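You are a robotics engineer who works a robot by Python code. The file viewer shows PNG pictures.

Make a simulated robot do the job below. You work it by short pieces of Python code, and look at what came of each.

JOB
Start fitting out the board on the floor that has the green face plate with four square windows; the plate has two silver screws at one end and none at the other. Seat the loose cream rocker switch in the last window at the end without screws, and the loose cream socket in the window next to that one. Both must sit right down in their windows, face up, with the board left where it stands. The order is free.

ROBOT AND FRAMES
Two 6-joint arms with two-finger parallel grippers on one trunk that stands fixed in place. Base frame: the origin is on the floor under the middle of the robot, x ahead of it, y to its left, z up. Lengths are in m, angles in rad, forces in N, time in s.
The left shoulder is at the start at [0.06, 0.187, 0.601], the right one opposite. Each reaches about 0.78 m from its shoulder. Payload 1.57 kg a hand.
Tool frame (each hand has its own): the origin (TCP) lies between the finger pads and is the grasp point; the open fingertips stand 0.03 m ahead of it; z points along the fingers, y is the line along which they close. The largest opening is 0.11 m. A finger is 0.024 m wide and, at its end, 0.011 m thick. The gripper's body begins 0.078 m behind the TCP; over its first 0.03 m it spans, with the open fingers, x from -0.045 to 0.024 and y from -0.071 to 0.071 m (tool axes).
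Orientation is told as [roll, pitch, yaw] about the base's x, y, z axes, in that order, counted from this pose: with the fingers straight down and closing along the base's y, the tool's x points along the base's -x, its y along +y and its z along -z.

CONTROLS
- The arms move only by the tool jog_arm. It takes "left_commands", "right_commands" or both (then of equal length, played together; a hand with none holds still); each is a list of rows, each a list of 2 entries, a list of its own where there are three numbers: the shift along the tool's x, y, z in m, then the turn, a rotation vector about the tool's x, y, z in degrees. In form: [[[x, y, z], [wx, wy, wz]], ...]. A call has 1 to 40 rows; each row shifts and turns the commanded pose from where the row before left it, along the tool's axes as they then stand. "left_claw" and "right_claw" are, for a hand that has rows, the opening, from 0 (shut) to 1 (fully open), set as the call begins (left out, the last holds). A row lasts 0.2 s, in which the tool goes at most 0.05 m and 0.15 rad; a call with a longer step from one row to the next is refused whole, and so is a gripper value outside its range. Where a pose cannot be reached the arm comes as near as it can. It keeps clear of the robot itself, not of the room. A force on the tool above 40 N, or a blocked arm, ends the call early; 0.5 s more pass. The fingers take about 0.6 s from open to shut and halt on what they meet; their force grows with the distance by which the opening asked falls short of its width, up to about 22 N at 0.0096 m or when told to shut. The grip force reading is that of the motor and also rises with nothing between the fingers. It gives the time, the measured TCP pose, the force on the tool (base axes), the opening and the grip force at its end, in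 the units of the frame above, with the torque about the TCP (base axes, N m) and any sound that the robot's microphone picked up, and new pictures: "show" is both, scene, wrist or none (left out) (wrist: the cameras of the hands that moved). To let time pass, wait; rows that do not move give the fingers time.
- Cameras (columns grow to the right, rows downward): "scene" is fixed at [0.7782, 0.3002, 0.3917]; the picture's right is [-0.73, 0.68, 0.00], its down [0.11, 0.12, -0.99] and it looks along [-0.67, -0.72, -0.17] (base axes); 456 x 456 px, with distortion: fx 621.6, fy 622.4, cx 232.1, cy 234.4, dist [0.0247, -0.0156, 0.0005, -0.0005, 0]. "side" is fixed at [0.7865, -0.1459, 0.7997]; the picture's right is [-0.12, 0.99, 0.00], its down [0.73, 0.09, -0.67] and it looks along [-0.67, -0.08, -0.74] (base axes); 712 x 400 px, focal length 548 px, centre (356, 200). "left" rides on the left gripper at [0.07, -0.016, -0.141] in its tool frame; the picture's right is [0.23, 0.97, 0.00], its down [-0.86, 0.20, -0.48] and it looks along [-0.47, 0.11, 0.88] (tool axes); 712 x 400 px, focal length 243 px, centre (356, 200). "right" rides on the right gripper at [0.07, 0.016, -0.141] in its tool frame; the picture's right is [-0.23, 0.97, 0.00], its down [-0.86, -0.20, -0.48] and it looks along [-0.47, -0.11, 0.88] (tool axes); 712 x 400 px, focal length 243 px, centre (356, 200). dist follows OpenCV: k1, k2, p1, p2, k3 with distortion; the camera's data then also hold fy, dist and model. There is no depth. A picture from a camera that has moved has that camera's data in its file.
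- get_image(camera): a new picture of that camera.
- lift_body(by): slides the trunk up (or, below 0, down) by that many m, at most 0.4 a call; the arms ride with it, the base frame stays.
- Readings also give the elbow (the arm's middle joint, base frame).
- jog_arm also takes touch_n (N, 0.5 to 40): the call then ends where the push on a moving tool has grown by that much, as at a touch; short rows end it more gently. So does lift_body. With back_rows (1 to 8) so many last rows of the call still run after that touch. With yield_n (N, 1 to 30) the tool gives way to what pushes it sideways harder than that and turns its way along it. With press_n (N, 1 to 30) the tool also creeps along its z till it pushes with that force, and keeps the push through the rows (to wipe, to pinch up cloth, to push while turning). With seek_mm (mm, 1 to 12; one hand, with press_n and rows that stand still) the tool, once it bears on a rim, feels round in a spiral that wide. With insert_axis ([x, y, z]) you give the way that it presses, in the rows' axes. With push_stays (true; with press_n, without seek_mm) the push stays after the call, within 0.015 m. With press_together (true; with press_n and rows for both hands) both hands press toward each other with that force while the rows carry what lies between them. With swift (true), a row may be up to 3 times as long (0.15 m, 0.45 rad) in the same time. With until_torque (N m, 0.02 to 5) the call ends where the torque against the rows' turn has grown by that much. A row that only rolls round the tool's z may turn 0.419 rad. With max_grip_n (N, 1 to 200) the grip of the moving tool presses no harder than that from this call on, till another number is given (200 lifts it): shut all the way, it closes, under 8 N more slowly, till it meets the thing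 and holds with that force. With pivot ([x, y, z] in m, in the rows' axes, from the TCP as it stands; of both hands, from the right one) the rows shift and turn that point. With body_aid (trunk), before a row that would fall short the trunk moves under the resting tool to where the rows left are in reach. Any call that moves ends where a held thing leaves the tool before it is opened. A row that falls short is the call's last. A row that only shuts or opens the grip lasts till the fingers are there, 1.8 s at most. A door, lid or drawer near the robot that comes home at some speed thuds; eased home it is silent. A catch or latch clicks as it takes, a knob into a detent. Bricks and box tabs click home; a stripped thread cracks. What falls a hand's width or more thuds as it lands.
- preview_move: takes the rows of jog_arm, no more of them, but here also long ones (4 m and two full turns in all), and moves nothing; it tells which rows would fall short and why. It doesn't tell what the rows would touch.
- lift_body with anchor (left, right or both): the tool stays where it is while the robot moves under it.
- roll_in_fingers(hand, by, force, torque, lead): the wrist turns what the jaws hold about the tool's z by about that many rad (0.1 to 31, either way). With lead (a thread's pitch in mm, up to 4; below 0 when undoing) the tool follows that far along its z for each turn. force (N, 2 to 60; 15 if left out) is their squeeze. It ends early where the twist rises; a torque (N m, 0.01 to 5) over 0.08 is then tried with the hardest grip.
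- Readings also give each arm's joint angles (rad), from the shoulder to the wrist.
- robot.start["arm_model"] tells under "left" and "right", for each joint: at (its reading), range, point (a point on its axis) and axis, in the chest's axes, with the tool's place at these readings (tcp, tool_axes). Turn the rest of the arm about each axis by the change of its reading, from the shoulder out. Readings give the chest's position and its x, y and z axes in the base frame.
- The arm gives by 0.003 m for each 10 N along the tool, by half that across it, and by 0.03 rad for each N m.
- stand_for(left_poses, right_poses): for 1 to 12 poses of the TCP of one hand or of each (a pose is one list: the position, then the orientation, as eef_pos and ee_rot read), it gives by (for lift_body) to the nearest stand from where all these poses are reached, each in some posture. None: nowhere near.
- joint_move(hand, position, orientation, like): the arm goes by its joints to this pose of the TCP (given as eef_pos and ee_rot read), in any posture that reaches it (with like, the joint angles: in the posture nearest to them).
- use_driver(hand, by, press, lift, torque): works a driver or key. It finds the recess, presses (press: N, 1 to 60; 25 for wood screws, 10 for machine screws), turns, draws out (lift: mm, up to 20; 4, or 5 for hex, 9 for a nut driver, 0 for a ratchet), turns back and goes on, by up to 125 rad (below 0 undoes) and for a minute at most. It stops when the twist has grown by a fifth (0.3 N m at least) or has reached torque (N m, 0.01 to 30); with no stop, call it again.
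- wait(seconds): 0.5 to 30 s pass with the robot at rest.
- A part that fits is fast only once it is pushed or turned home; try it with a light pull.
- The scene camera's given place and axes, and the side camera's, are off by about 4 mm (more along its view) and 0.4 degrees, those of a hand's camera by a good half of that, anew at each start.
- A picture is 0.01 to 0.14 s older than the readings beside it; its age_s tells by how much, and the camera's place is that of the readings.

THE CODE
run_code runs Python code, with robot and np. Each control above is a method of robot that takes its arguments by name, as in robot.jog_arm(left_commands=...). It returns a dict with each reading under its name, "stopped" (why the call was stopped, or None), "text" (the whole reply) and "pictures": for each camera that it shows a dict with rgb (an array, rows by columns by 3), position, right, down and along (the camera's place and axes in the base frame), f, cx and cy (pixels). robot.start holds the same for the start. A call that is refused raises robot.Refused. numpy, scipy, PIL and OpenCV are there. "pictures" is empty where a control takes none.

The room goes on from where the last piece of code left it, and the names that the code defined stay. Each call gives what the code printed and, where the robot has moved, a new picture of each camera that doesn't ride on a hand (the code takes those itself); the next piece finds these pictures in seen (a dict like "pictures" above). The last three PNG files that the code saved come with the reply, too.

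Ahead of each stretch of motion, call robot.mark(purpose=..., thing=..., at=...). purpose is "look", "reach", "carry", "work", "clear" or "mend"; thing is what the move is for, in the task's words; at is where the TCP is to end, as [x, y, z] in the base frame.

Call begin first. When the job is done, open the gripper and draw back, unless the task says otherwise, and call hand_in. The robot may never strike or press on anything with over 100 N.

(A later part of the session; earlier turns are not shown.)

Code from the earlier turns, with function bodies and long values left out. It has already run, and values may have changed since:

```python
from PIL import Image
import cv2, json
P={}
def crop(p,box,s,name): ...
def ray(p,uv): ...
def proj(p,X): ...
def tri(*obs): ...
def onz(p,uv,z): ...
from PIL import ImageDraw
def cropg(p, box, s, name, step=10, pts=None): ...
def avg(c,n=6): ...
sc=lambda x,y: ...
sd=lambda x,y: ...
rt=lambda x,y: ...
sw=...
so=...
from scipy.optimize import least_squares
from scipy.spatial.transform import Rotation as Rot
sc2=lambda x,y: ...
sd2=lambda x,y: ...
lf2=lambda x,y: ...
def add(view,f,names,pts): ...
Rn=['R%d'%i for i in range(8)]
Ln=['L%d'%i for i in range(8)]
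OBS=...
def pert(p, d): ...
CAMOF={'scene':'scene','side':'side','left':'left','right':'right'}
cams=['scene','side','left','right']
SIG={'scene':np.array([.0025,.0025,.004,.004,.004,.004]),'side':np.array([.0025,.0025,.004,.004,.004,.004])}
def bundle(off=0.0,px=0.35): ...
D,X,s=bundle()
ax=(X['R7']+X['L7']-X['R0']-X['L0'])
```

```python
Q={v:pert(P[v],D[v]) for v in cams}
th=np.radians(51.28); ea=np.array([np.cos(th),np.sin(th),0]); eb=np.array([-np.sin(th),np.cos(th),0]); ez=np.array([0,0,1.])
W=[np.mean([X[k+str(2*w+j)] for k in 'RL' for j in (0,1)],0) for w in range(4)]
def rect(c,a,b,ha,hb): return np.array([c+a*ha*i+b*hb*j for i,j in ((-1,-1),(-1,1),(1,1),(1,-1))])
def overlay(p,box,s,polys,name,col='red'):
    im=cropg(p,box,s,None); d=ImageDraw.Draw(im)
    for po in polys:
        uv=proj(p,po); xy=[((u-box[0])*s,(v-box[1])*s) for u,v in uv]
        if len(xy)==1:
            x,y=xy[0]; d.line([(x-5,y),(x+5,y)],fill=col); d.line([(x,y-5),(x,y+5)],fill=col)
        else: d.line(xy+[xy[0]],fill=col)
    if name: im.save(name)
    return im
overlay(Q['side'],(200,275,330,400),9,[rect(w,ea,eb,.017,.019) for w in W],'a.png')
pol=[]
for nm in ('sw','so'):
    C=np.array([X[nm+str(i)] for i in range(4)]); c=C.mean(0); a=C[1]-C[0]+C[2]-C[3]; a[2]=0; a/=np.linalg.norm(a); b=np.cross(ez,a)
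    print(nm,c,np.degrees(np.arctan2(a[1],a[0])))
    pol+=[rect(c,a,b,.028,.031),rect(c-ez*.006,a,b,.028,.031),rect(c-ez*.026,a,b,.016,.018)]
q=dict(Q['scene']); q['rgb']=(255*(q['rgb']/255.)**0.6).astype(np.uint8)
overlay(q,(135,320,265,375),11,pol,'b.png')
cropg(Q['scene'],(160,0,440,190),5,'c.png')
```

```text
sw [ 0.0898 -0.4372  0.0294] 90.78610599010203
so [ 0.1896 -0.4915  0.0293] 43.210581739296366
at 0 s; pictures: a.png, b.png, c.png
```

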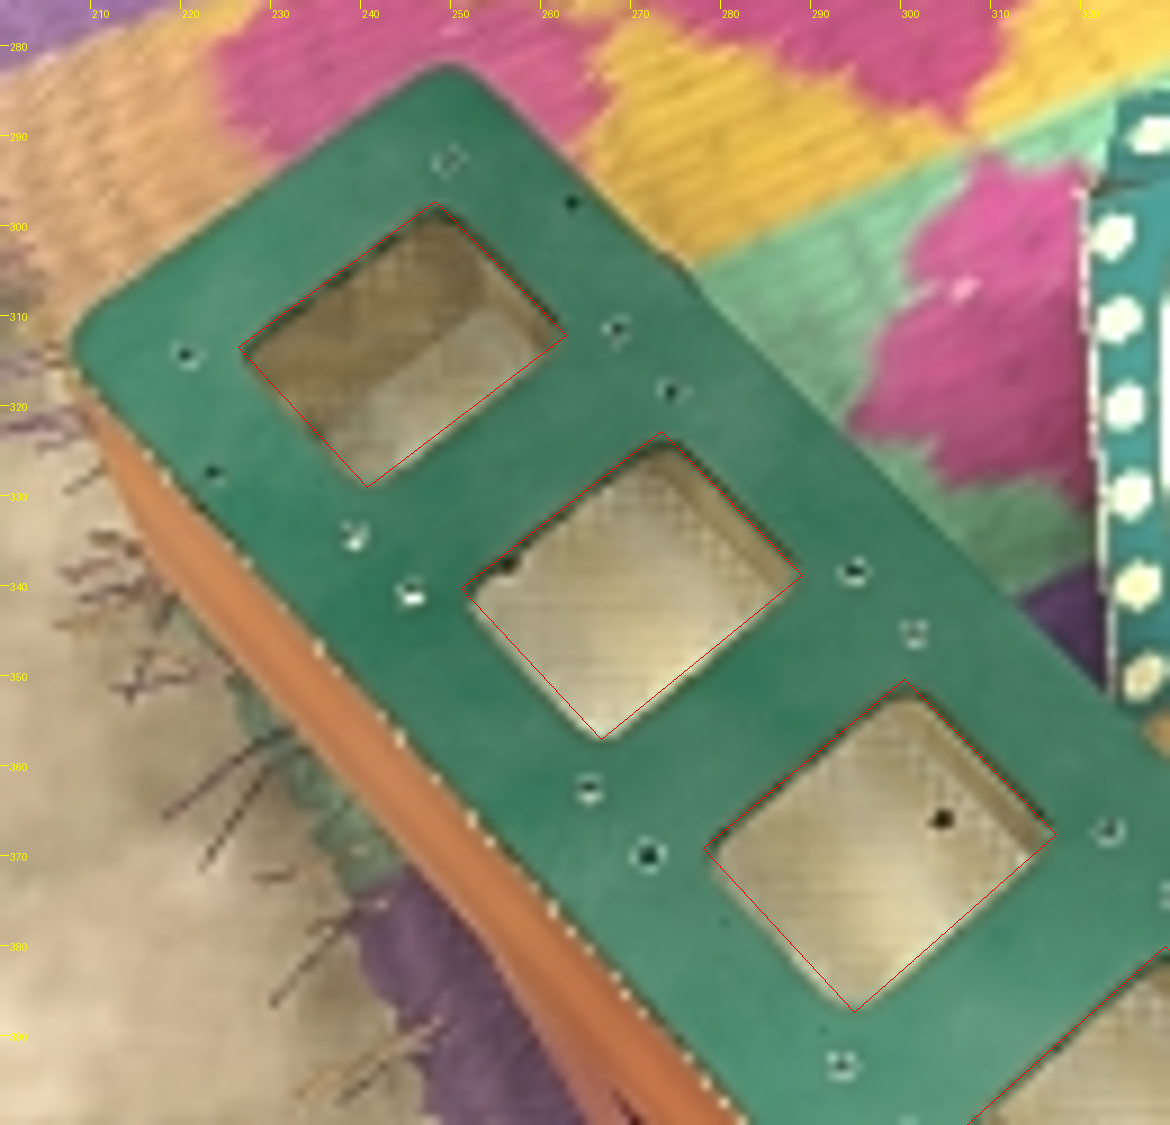

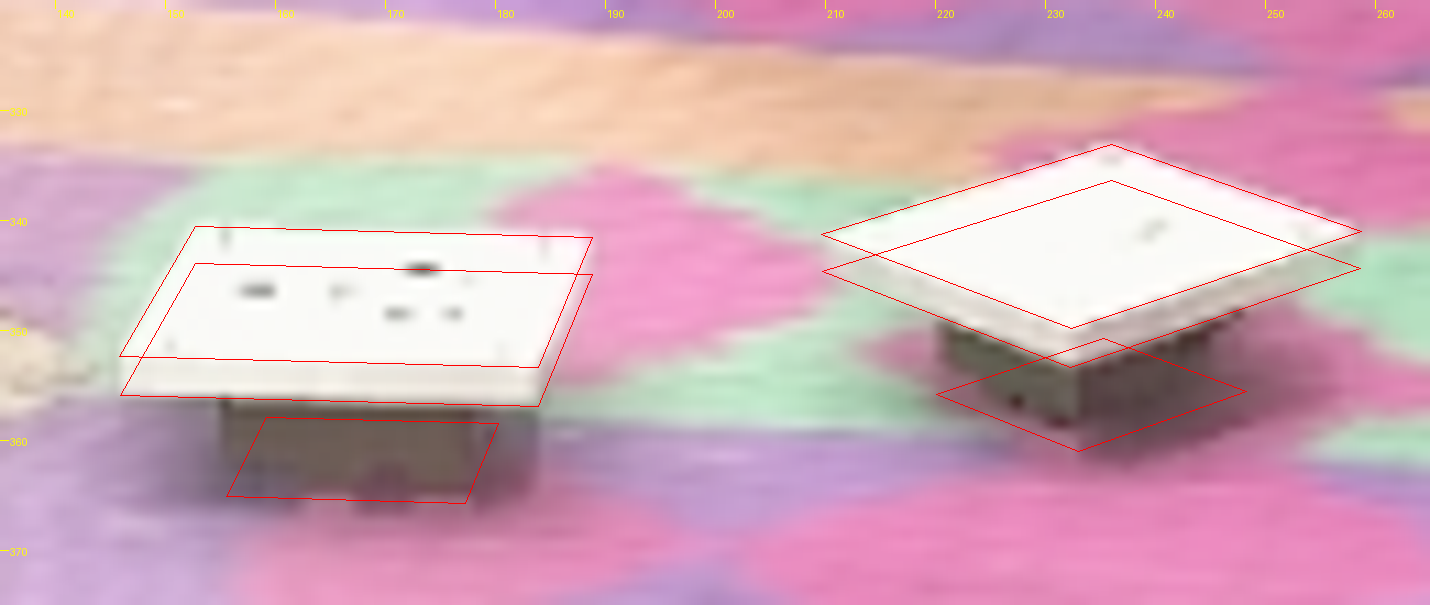

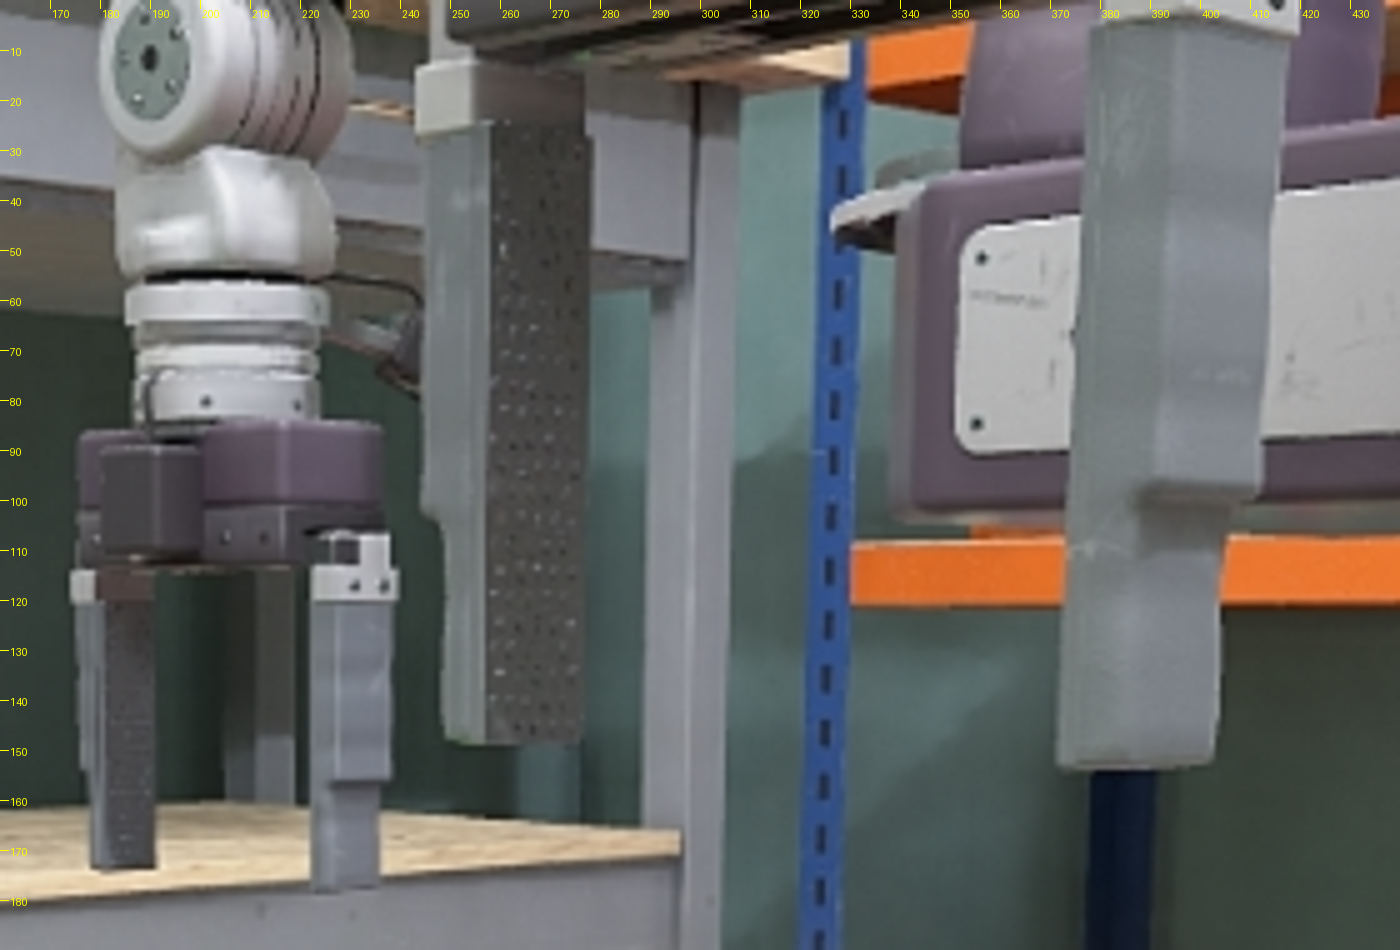

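```python
R0=np.diag([-1.,1,-1])
def Rof(rpy): return Rot.from_euler('xyz',rpy).as_matrix()@R0
def Ryaw(deg): return Rof([0,0,np.radians(deg)])
def tips(pos,R,w,z=0.03):
    out=[]
    for sgn in (-1,1):
        out.append(np.array([pos+R@np.array([x,sgn*y,z]) for x,y in ((-.012,w/2),(.012,w/2),(.012,w/2+.011),(-.012,w/2+.011))]))
    return out
S=robot.start
pol=tips(np.array(S['right_eef_pos']),Rof(S['right_ee_rot']),.11)+tips(np.array(S['left_eef_pos']),Rof(S['left_ee_rot']),.11)
overlay(Q['scene'],(165,130,420,190),6,pol,'a.png')
a=overlay(Q['side'],(110,30,230,80),10,pol,None); b=overlay(Q['side'],(470,195,630,245),8,pol,None)
im=Image.new('RGB',(1280,900)); im.paste(a,(0,0)); im.paste(b,(0,500)); im.save('b.png')
overlay(Q['right'],(250,120,480,220),6,pol[:2],'c.png')
def rows_from(p0,Ra,poses):
    rows=[]; p=np.array(p0,float); R=Ra
    for q,Rq in poses:
        rows.append([(R.T@(q-p)).tolist(),np.degrees(Rot.from_matrix(R.T@Rq).as_rotvec()).tolist()]); p=np.array(q); R=Rq
    return rows
def line(p0,Ra,p1,Rb,n,ease=True):
    rv=Rot.from_matrix(Ra.T@Rb).as_rotvec(); out=[]
    for i in range(1,n+1):
        t=i/n
        if ease: t=t*t*(3-2*t)
        out.append((p0+(p1-p0)*t,Ra@Rot.from_rotvec(rv*t).as_matrix()))
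    return out
cp=np.array(S['right_eef_pos']); cR=Rof(S['right_ee_rot'])
print(S['right_eef_pos'],S['right_ee_rot'])
rows=rows_from(cp,cR,line(cp,cR,np.array([.0898,-.4372,.10]),Ryaw(-88.7),18))
print(robot.preview_move(right_commands=rows)['text'])
y=np.radians
print(robot.stand_for(right_poses=[[.09,-.437,.053,0,0,y(-88.7)],[.19,-.4915,.053,0,0,y(-136.6)],[.4046,-.354,.157,0,0,y(-128.7)],[.44,-.309,.157,0,0,y(-128.7)],[.44,-.309,.25,0,0,y(-128.7)]])['text'])
```

```text
[0.0667, -0.5379, 0.3311] [0.001, 0.0, 0.0]
every row is in reach
by: -0.1
at 0 s; pictures: scene, side, a.png, b.png, c.png
```

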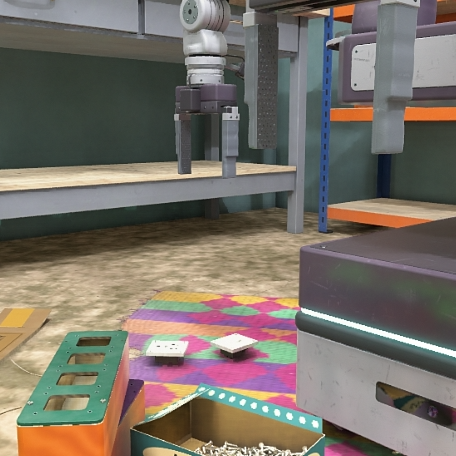

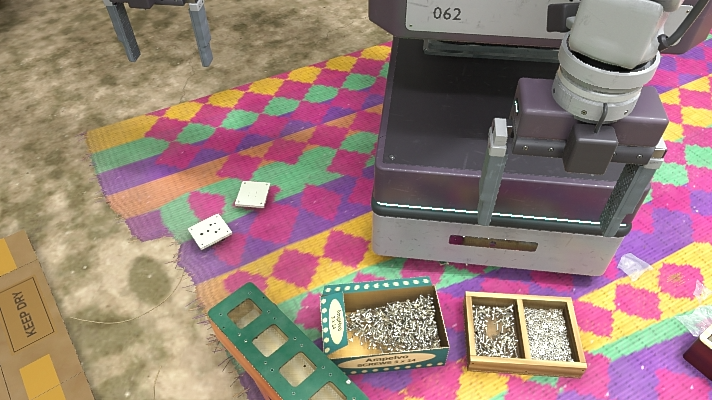

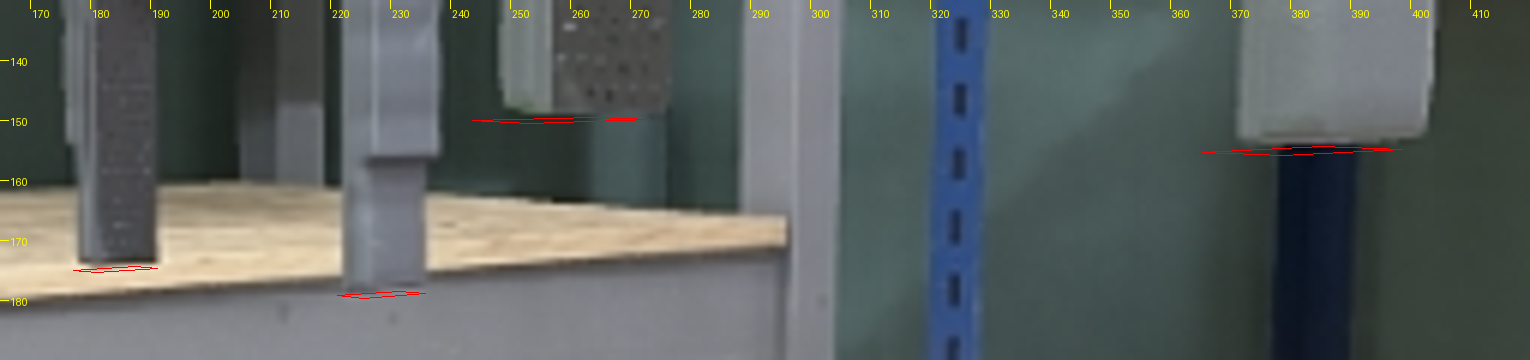

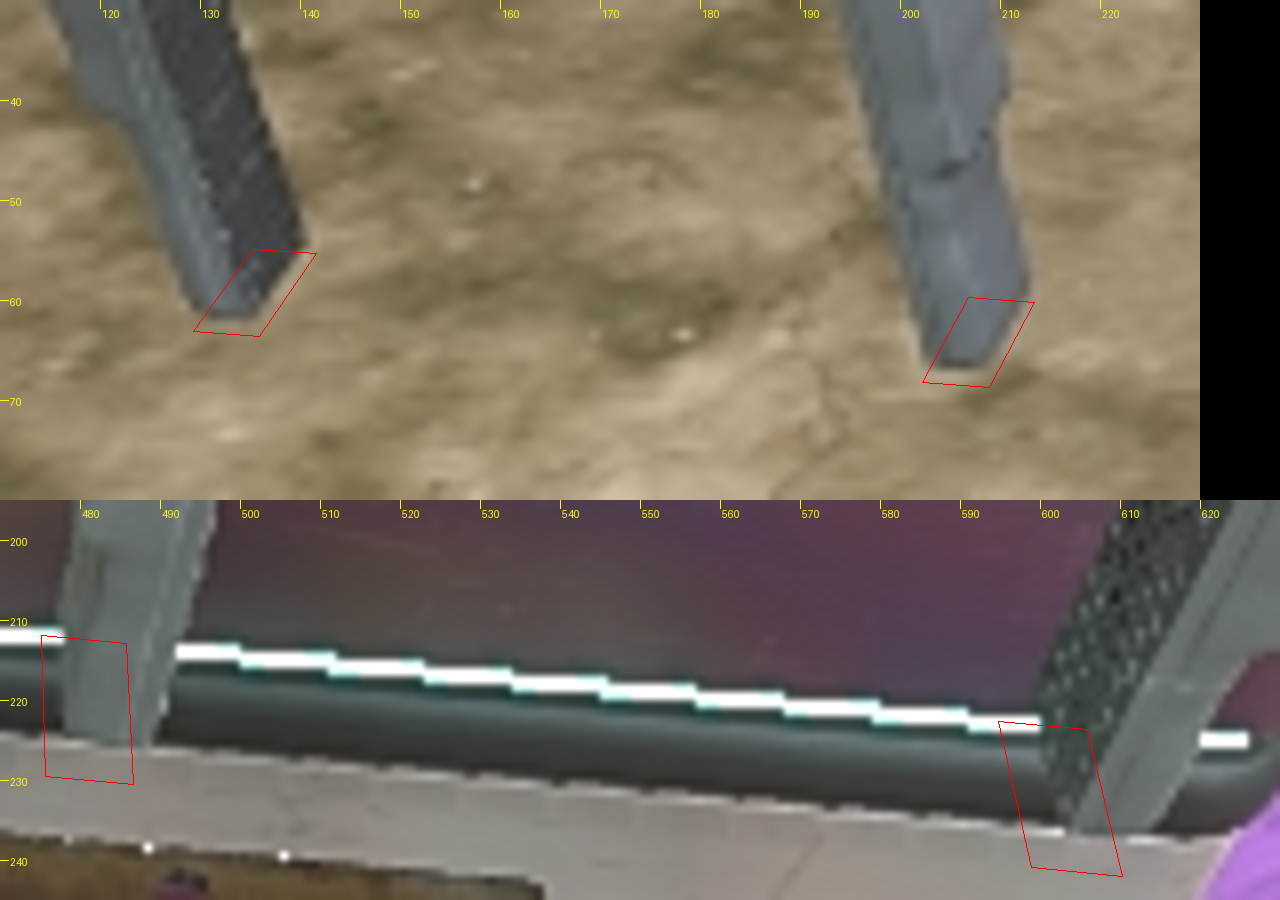

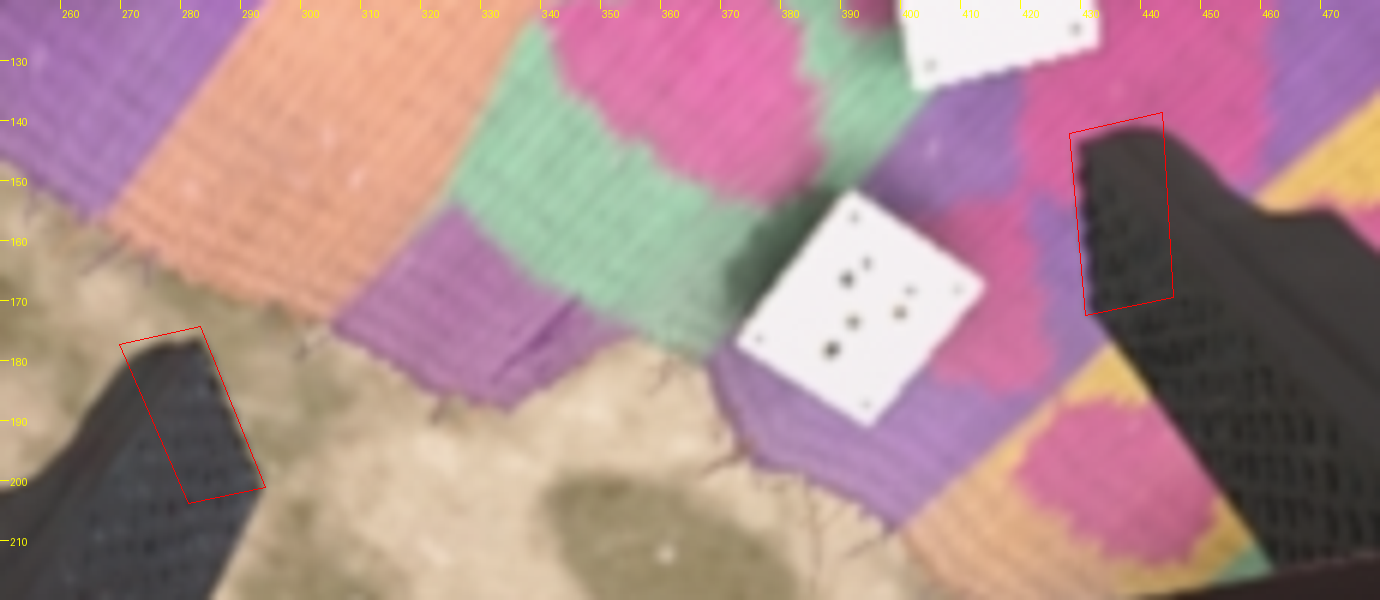

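```python
A=np.array
poses=[(A([.09,-.437,.053]),Ryaw(-88.7)),(A([.09,-.437,.15]),Ryaw(-88.7)),(A([.4046,-.354,.22]),Ryaw(-128.7)),(A([.4046,-.354,.15]),Ryaw(-128.7)),(A([.4046,-.354,.22]),Ryaw(-128.7)),(A([.19,-.4915,.15]),Ryaw(-136.6)),(A([.19,-.4915,.048]),Ryaw(-136.6)),(A([.19,-.4915,.15]),Ryaw(-136.6)),(A([.4407,-.309,.22]),Ryaw(-128.7)),(A([.4407,-.309,.15]),Ryaw(-128.7)),(A([.4407,-.309,.28]),Ryaw(-128.7))]
print(robot.preview_move(right_commands=rows_from(cp,cR,poses))['text'])
for q,Rq in poses:
    print(q,robot.stand_for(right_poses=[list(q)+list(Rot.from_matrix(Rq@R0).as_euler('xyz'))])['text'])
am=S['arm_model']['right']
def fk(q):
    T=np.eye(4)
    for i in range(7):
        a=A(am['axis'][i]); 
        if np.linalg.norm(a)<.5: continue
        Rr=Rot.from_rotvec(a/np.linalg.norm(a)*(q[i]-am['at'][i])).as_matrix(); p=A(am['point'][i])
        Ti=np.eye(4); Ti[:3,:3]=Rr; Ti[:3,3]=p-Rr@p; T=T@Ti
    return T[:3,:3]@A(am['tcp'])+T[:3,3], T[:3,:3]@A(am['tool_axes']).T
def ik(p,R,q0,ch=A([0,0,.602])):
    def r(q):
        a,b=fk(q); return np.r_[a+ch-p,0.3*Rot.from_matrix(b.T@R).as_rotvec(),q[2]]
    s=least_squares(r,q0); return s.x,s.cost
q=A(am['at'])
for p_,R_ in poses:
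    q,c=ik(p_,R_,q); print(p_,q,round(c,7))
```

```text
every row is in reach
[ 0.09  -0.437  0.053] by: 0.0
[ 0.09  -0.437  0.15 ] by: 0.0
[ 0.4046 -0.354   0.22  ] by: 0.0
[ 0.4046 -0.354   0.15  ] by: 0.0
[ 0.4046 -0.354   0.22  ] by: 0.0
[ 0.19   -0.4915  0.15  ] by: 0.0
[ 0.19   -0.4915  0.048 ] by: -0.1
[ 0.19   -0.4915  0.15  ] by: 0.0
[ 0.4407 -0.309   0.22  ] by: 0.0
[ 0.4407 -0.309   0.15  ] by: -0.1
[ 0.4407 -0.309   0.28  ] by: 0.0
[ 0.09  -0.437  0.053] [ 1.451   1.6396 -0.      1.7572  0.0002 -0.2542  0.097 ] 0.0
[ 0.09  -0.437  0.15 ] [ 1.451   1.3014 -0.      2.1012  0.0002 -0.26    0.097 ] 0.0
[ 0.4046 -0.354   0.22  ] [ 0.4513  1.133  -0.      1.6913  0.0023  0.3179  1.7929] 0.0
[ 0.4046 -0.354   0.15  ] [0.4512 1.3607 0.     1.522  0.0028 0.2595 1.7925] 0.0
[ 0.4046 -0.354   0.22  ] [0.4513 1.133  0.     1.6913 0.0023 0.3179 1.7929] 0.0
[ 0.19   -0.4915  0.15  ] [1.167  1.3092 0.     1.7802 0.0038 0.0532 1.2134] 0.0
[ 0.19   -0.4915  0.048 ] [1.1669 1.6682 0.     1.4074 0.003  0.0669 1.2143] 0.0
[ 0.19   -0.4915  0.15  ] [1.167  1.3092 0.     1.7802 0.0038 0.0532 1.2134] 0.0
[ 0.4407 -0.309   0.22  ] [ 0.3102  1.1604 -0.      1.5996  0.0021  0.3821  1.9342] 0.0
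[ 0.4407 -0.309   0.15  ] [ 0.3101  1.3863 -0.      1.426   0.0024  0.3298  1.934 ] 0.0
[ 0.4407 -0.309   0.28  ] [0.3103 0.9806 0.     1.6892 0.0017 0.4723 1.9345] 0.0
at 0 s; pictures: scene, side
```

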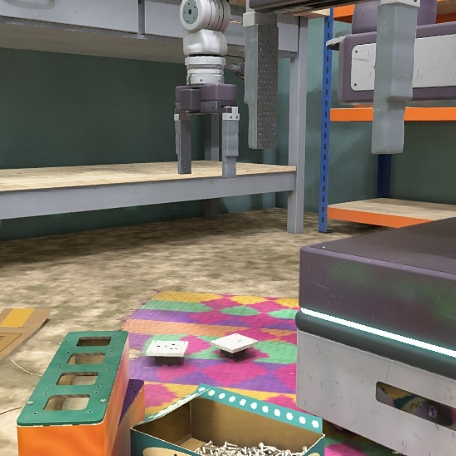

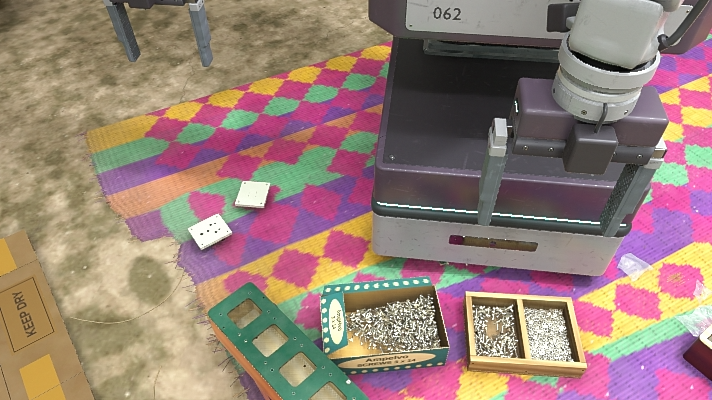

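```python
LOG=[]
def brief(r):
    print('t',r['time_s'],'stop',r['stopped'],'pos',r['right_eef_pos'],'rot',np.degrees(r['right_ee_rot']).round(2),'F',r['right_ft_force'],'T',r['right_torque'],'w',r['right_width'],'g',r['right_gripper_force'],'chest',r['chest position'])
    ex=[k for k in r if k not in S]
    if ex: print({k:r[k] for k in ex})
def go(poses,**kw):
    global cp,cR,last
    r=robot.jog_arm(right_commands=rows_from(cp,cR,poses),**kw)
    cp,cR=A(poses[-1][0]),poses[-1][1]; last=r; LOG.append(r); brief(r); return r
robot.mark(purpose='reach',thing='cream rocker switch',at=[0.09,-0.437,0.054])
r=go(line(cp,cR,A([.0898,-.4372,.088]),Ryaw(-88.7),16),right_claw=0.78)
P['r1']=avg('right'); P['scene1']=avg('scene'); P['side1']=avg('side'); ST={'1':r}
Image.fromarray(P['r1']['rgb']).save('a.png')
cropg(P['r1'],(280,90,440,215),8,'b.png')
print({k:v for k,v in P['r1'].items() if k!='rgb'})
```

```text
t 3.6 stop None pos [0.0905, -0.4381, 0.0875] rot [  0.     0.17 -88.92] F [0.6, -0.1, 0.1] T [0.01, 0.0, 0.02] w 0.086 g 0.1 chest [0.0002, -0.0009, 0.6019]
{"right joints allow a turn about the tool's z of": [2.793, -3.142]}
{'position': array([ 0.106 , -0.369 ,  0.2293]), 'right': array([ 0.9779, -0.209 , -0.0026]), 'down': array([-0.1824, -0.8598,  0.4768]), 'along': array([-0.1019, -0.4658, -0.879 ]), 'f': 243.0, 'cx': 356.0, 'cy': 200.0, 'age_s': 0.025}
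at 4 s; pictures: scene, side, a.png, b.png
```

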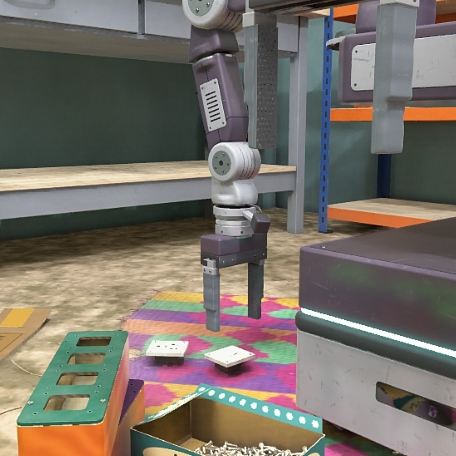

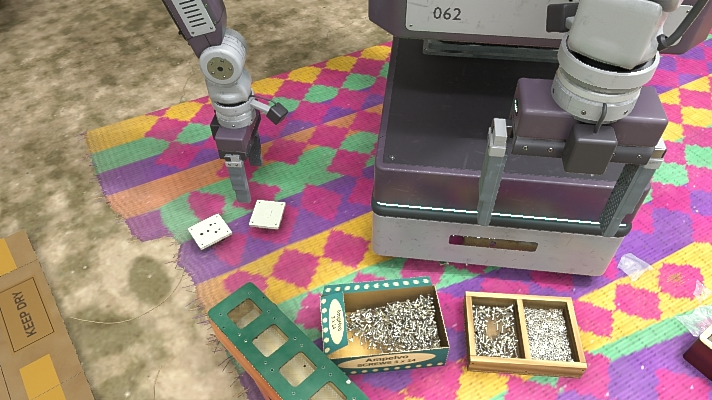

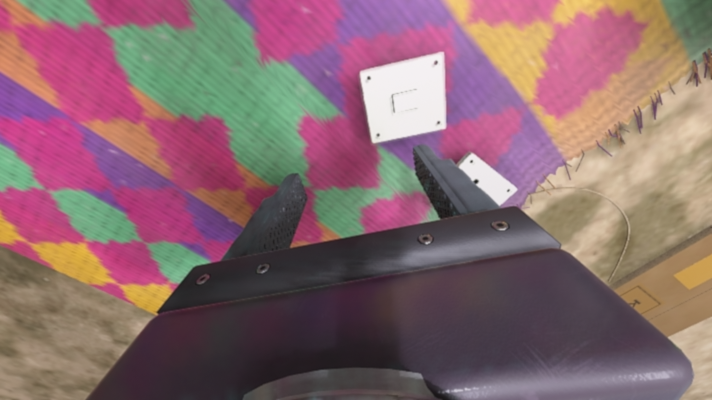

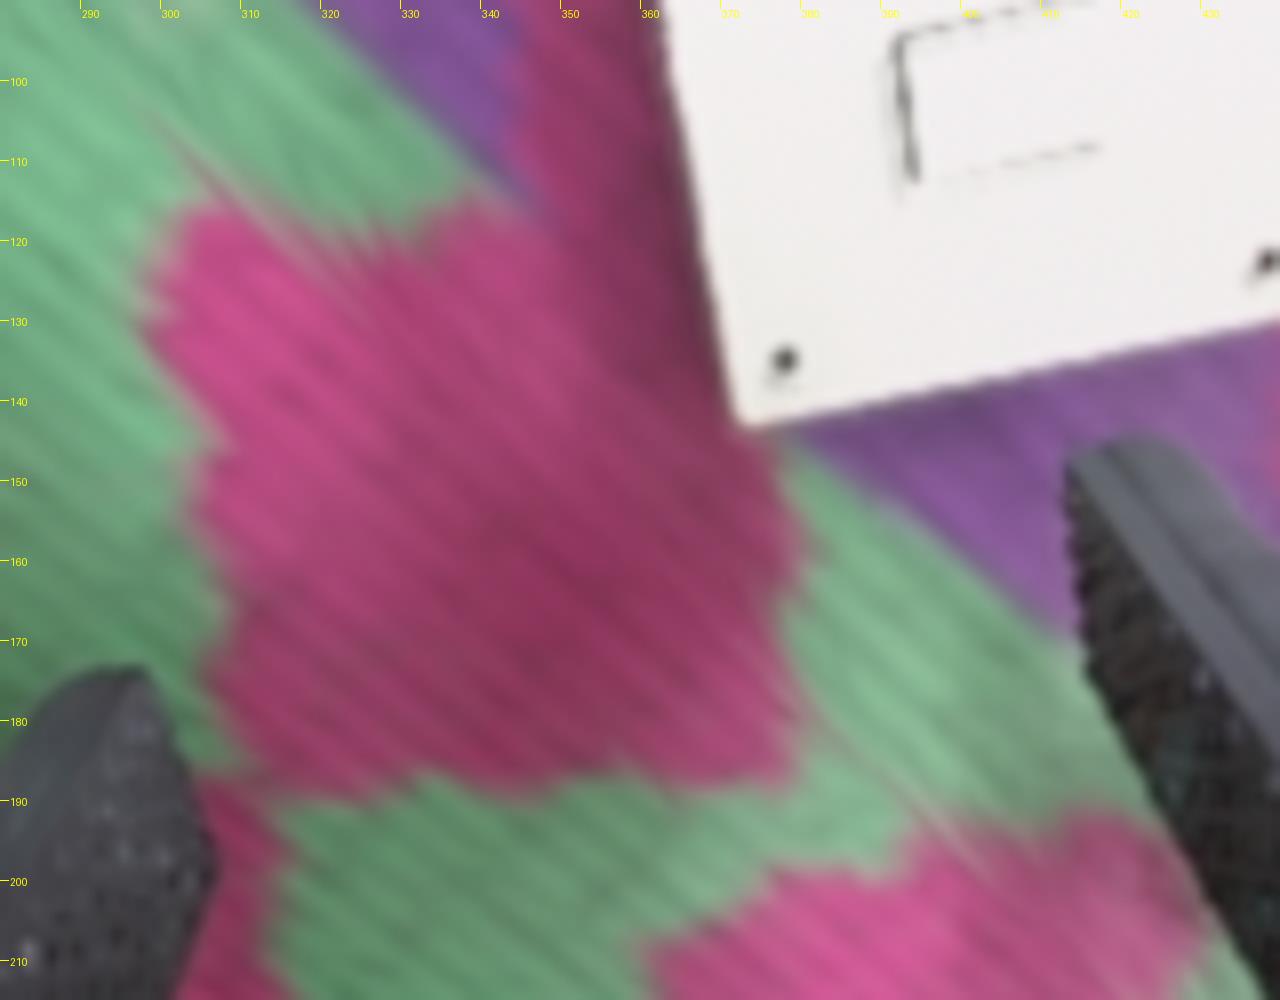

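```python
print(last['text'])
from scipy import ndimage as ndi
def quad(p,seed,thr=175):
    """sub-pixel outline corners of the white part round seed"""
    g=p['rgb'].astype(float).min(2)
    lab,_=ndi.label(ndi.binary_fill_holes(g>thr)); m=(lab==lab[seed[1],seed[0]]).astype(np.uint8)
    c=max(cv2.findContours(m,cv2.RETR_EXTERNAL,cv2.CHAIN_APPROX_NONE)[0],key=len)
    for e in (3,4,5,6,8,10):
        ap=cv2.approxPolyDP(cv2.convexHull(c),e,True)[:,0].astype(float)
        if len(ap)==4: break
    lines=[]
    for i in range(4):
        a,b=ap[i],ap[(i+1)%4]; t=(b-a)/np.linalg.norm(b-a); n=A([t[1],-t[0]])
        if n@(a-ap.mean(0))<0: n=-n
        pts=[]
        for s_ in np.linspace(.15,.85,30):
            o=a+(b-a)*s_; ds=np.linspace(-3,4,71); v=ndi.map_coordinates(g,[o[1]+ds*n[1],o[0]+ds*n[0]],order=1)
            mid=(v[:8].mean()+v[-8:].mean())/2; k=np.argmax(v<mid); pts.append(o+ds[k]*n+0.5)
        pts=A(pts); c0=pts.mean(0); d=np.linalg.svd(pts-c0)[2][0]; lines.append((c0,d))
    out=[]
    for i in range(4):
        (c1,d1),(c2,d2)=lines[i-1],lines[i]; t=np.linalg.solve(np.c_[d1,-d2],c2-c1); out.append(c1+t[0]*d1)
    return A(out)
def desc(C):
    print('c',C.mean(0),'sides',A([np.linalg.norm(C[i]-C[(i+1)%4]) for i in range(4)]),'dirs',A([np.degrees(np.arctan2(*(C[(i+1)%4]-C[i])[1::-1])) for i in range(4)]).round(1))
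qq=quad(P['r1'],(380,100)); print(qq)
q1=pert(P['r1'],D['right'])
C=A([onz(q1,uv,.0295) for uv in qq]); print(C); desc(C)
cropg(P['r1'],(345,40,465,155),9,'a.png',pts=qq)
cropg(P['scene1'],(135,300,275,380),10,'b.png')
cropg(P['side1'],(180,150,300,258),10,'c.png')
```

```text
time_s: 3.6
left_eef_pos: [0.4078, -0.0059, 0.4004]
left_ee_rot: [0.0, -0.002, 0.0]
left_ft_force: [0.4, -0.6, -0.3]
left_torque: [0.0, 0.02, -0.01]
left_width: 0.11
left_gripper_force: 0.0
left_joint angles: [-0.508, 0.661, 0.0, 1.742, 0.0, 0.737, 0.508]
left_elbow: [0.2357, 0.0923, 0.8084]
right_eef_pos: [0.0905, -0.4381, 0.0875]
right_ee_rot: [0.0, 0.003, -1.552]
right_ft_force: [0.6, -0.1, 0.1]
right_torque: [0.01, 0.0, 0.02]
right_width: 0.086
right_gripper_force: 0.1
right_joint angles: [1.45, 1.522, 0.0, 1.885, 0.002, -0.264, 0.101]
right_elbow: [0.0957, -0.4721, 0.5775]
right joints allow a turn about the tool's z of: [2.793, -3.142]
trunk travel left (down, up): [-0.129, 0.861]
chest position: [0.0002, -0.0009, 0.6019]
chest axes: [[1.0, 0.0, -0.0002], [0.0, 1.0, 0.0008], [0.0002, -0.0008, 1.0]]
[[444.189   51.2886]
 [446.4949 128.8079]
 [372.0256 143.9702]
 [358.9337  71.1842]]
[[ 0.169  -0.3713  0.0295]
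 [ 0.1687 -0.4259  0.0295]
 [ 0.1077 -0.4256  0.0295]
 [ 0.1079 -0.3709  0.0295]]
c [ 0.1383 -0.3984  0.0295] sides [0.0546 0.061  0.0547 0.0611] dirs [-90.3 179.7  89.8  -0.4]
at 4 s; pictures: a.png, b.png, c.png
```

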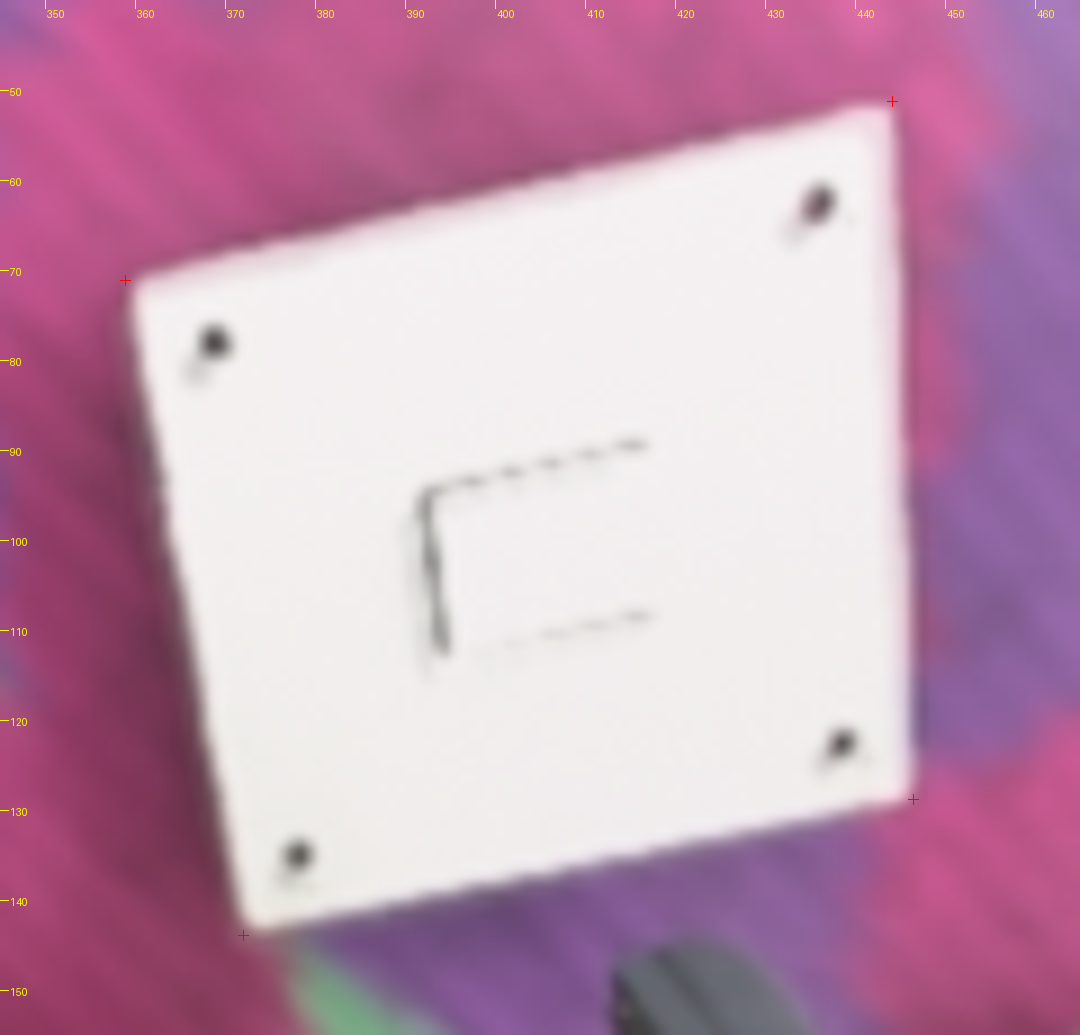

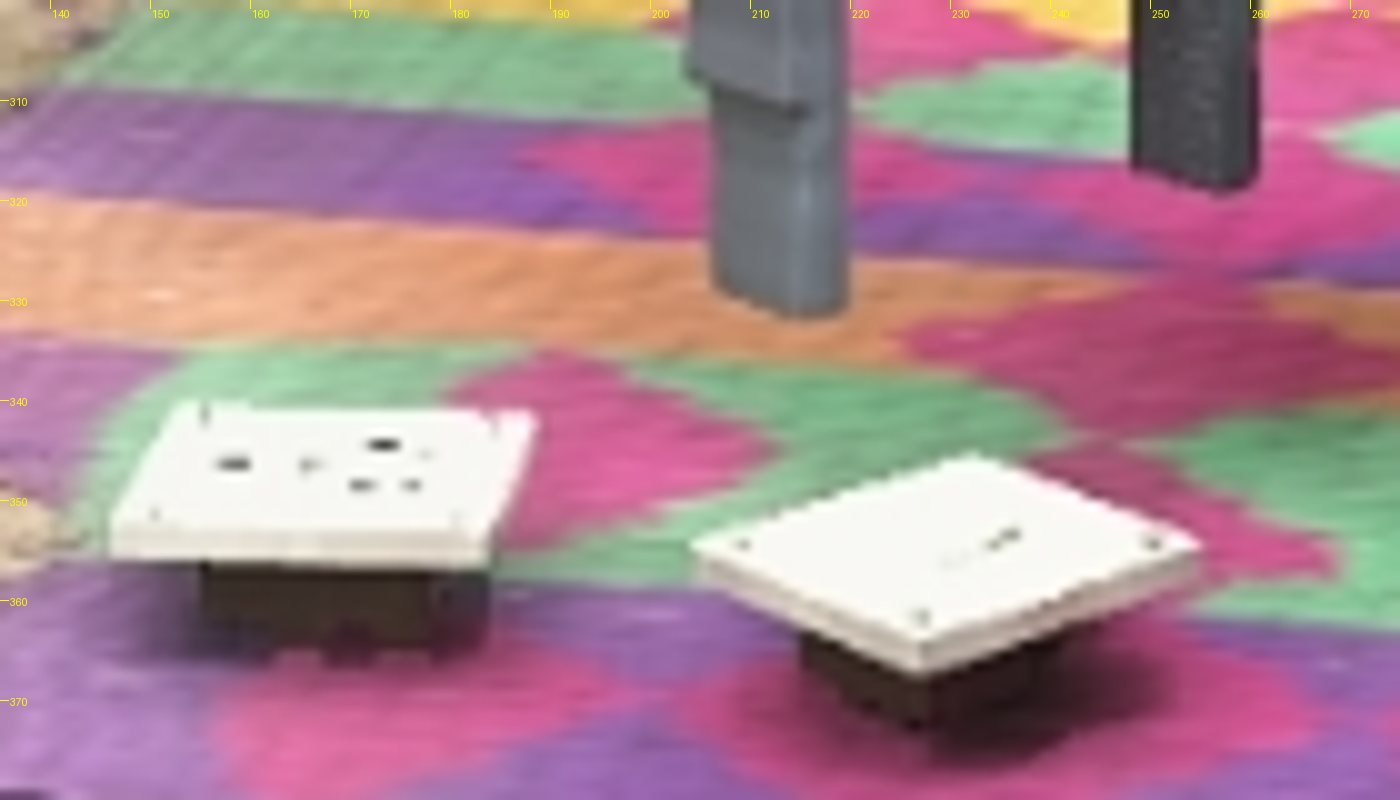

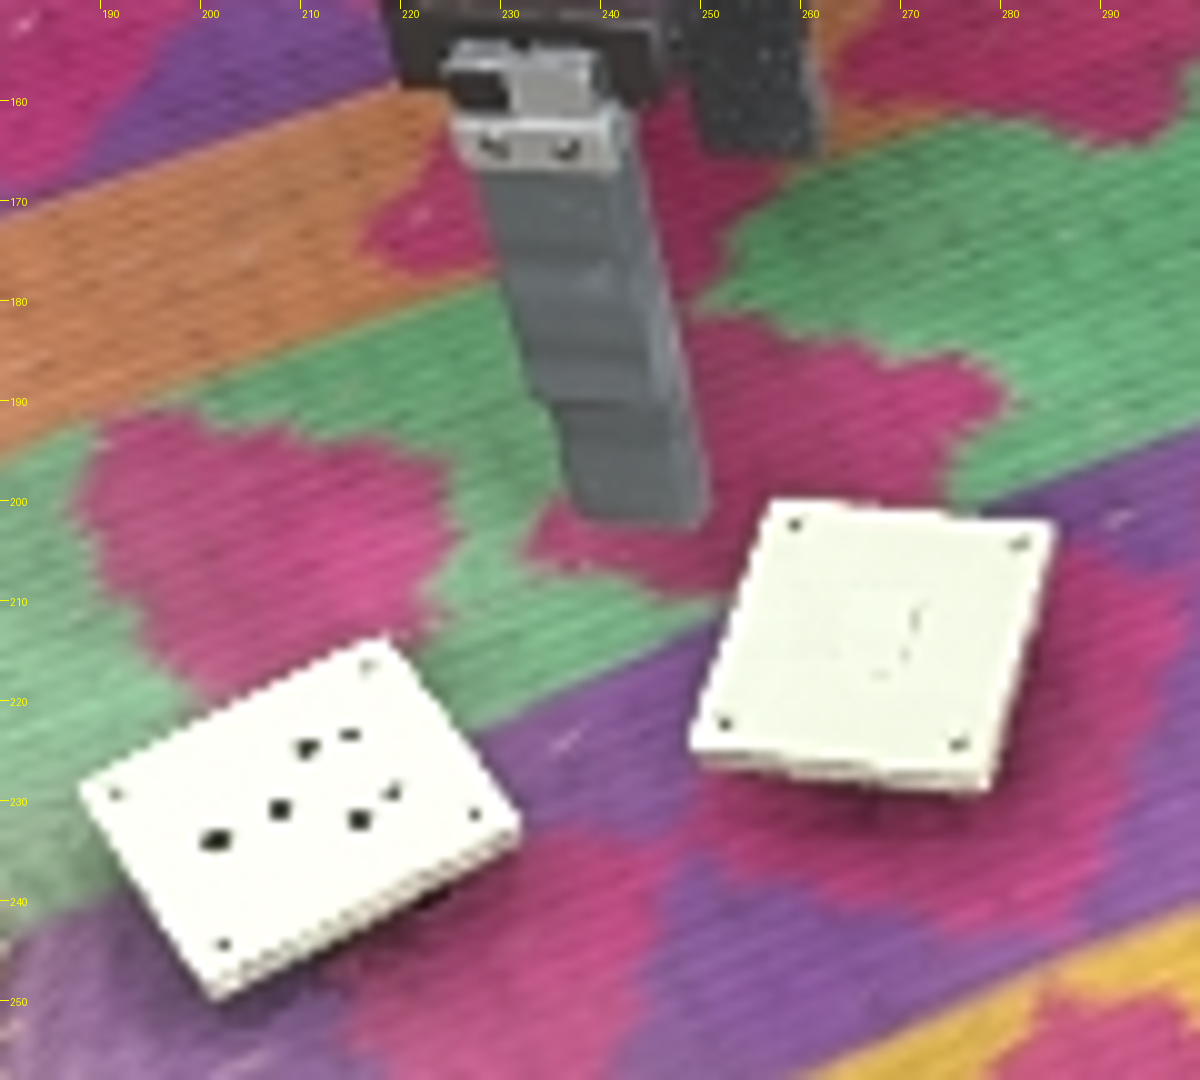

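```python
CAMOF.update({'r1':'right','scene1':'scene','side1':'side'})
f1=lambda x,y:(135+x/10,300+y/10); f2=lambda x,y:(180+x/10,150+y/10)
nn=['sx%d'%i for i in range(4)]
add('scene1',f1,nn,[(972,450),(1206,544),(923,650),(688,543)])
add('side1',f2,nn,[(771,498),(1058,521),(989,774),(689,744)])
add('r1',lambda x,y:(x,y),nn,[qq[2],qq[3],qq[0],qq[1]])
D,X,s=bundle(); print(s.cost,D)
C=A([X[n] for n in nn]); print(C); desc(C)
Q={v:pert(P[v],D[CAMOF[v]]) for v in CAMOF}
def tipsr(r,hw=.011):
    pos=A(r['right_eef_pos']); R=Rof(r['right_ee_rot']); w=r['right_width']
    return [A([pos+R@A([x,sg*y,.03]) for x,y in ((-hw,w/2),(hw,w/2),(hw,w/2+.008),(hw-.003,w/2+.011),(-hw+.003,w/2+.011),(-hw,w/2+.008))]) for sg in (-1,1)]
pol=tipsr(ST['1'])+[C,C-ez*.006]
overlay(Q['scene1'],(195,305,270,380),14,pol,'a.png')
overlay(Q['side1'],(225,150,295,235),14,pol,'b.png')
overlay(Q['r1'],(275,130,450,210),8,pol,'c.png')
```

```text
22.201899053222146 {'scene': array([ 0.001 ,  0.0022, -0.0046, -0.0042, -0.0026, -0.0024]), 'side': array([-0.0002, -0.0011,  0.0002,  0.0021, -0.0039,  0.0034]), 'left': array([-0.0019,  0.0005,  0.0003, -0.0016, -0.0014,  0.0012]), 'right': array([-0.0011, -0.0001, -0.0009, -0.0001,  0.0002, -0.0016])}
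[[ 0.1061 -0.4259  0.0278]
 [ 0.1061 -0.3705  0.0274]
 [ 0.1682 -0.3707  0.0263]
 [ 0.1679 -0.4263  0.0273]]
c [ 0.1371 -0.3984  0.0272] sides [0.0554 0.0621 0.0555 0.0618] dirs [ 90.   -0.2 -90.3 179.7]
at 4 s; pictures: a.png, b.png, c.png
```

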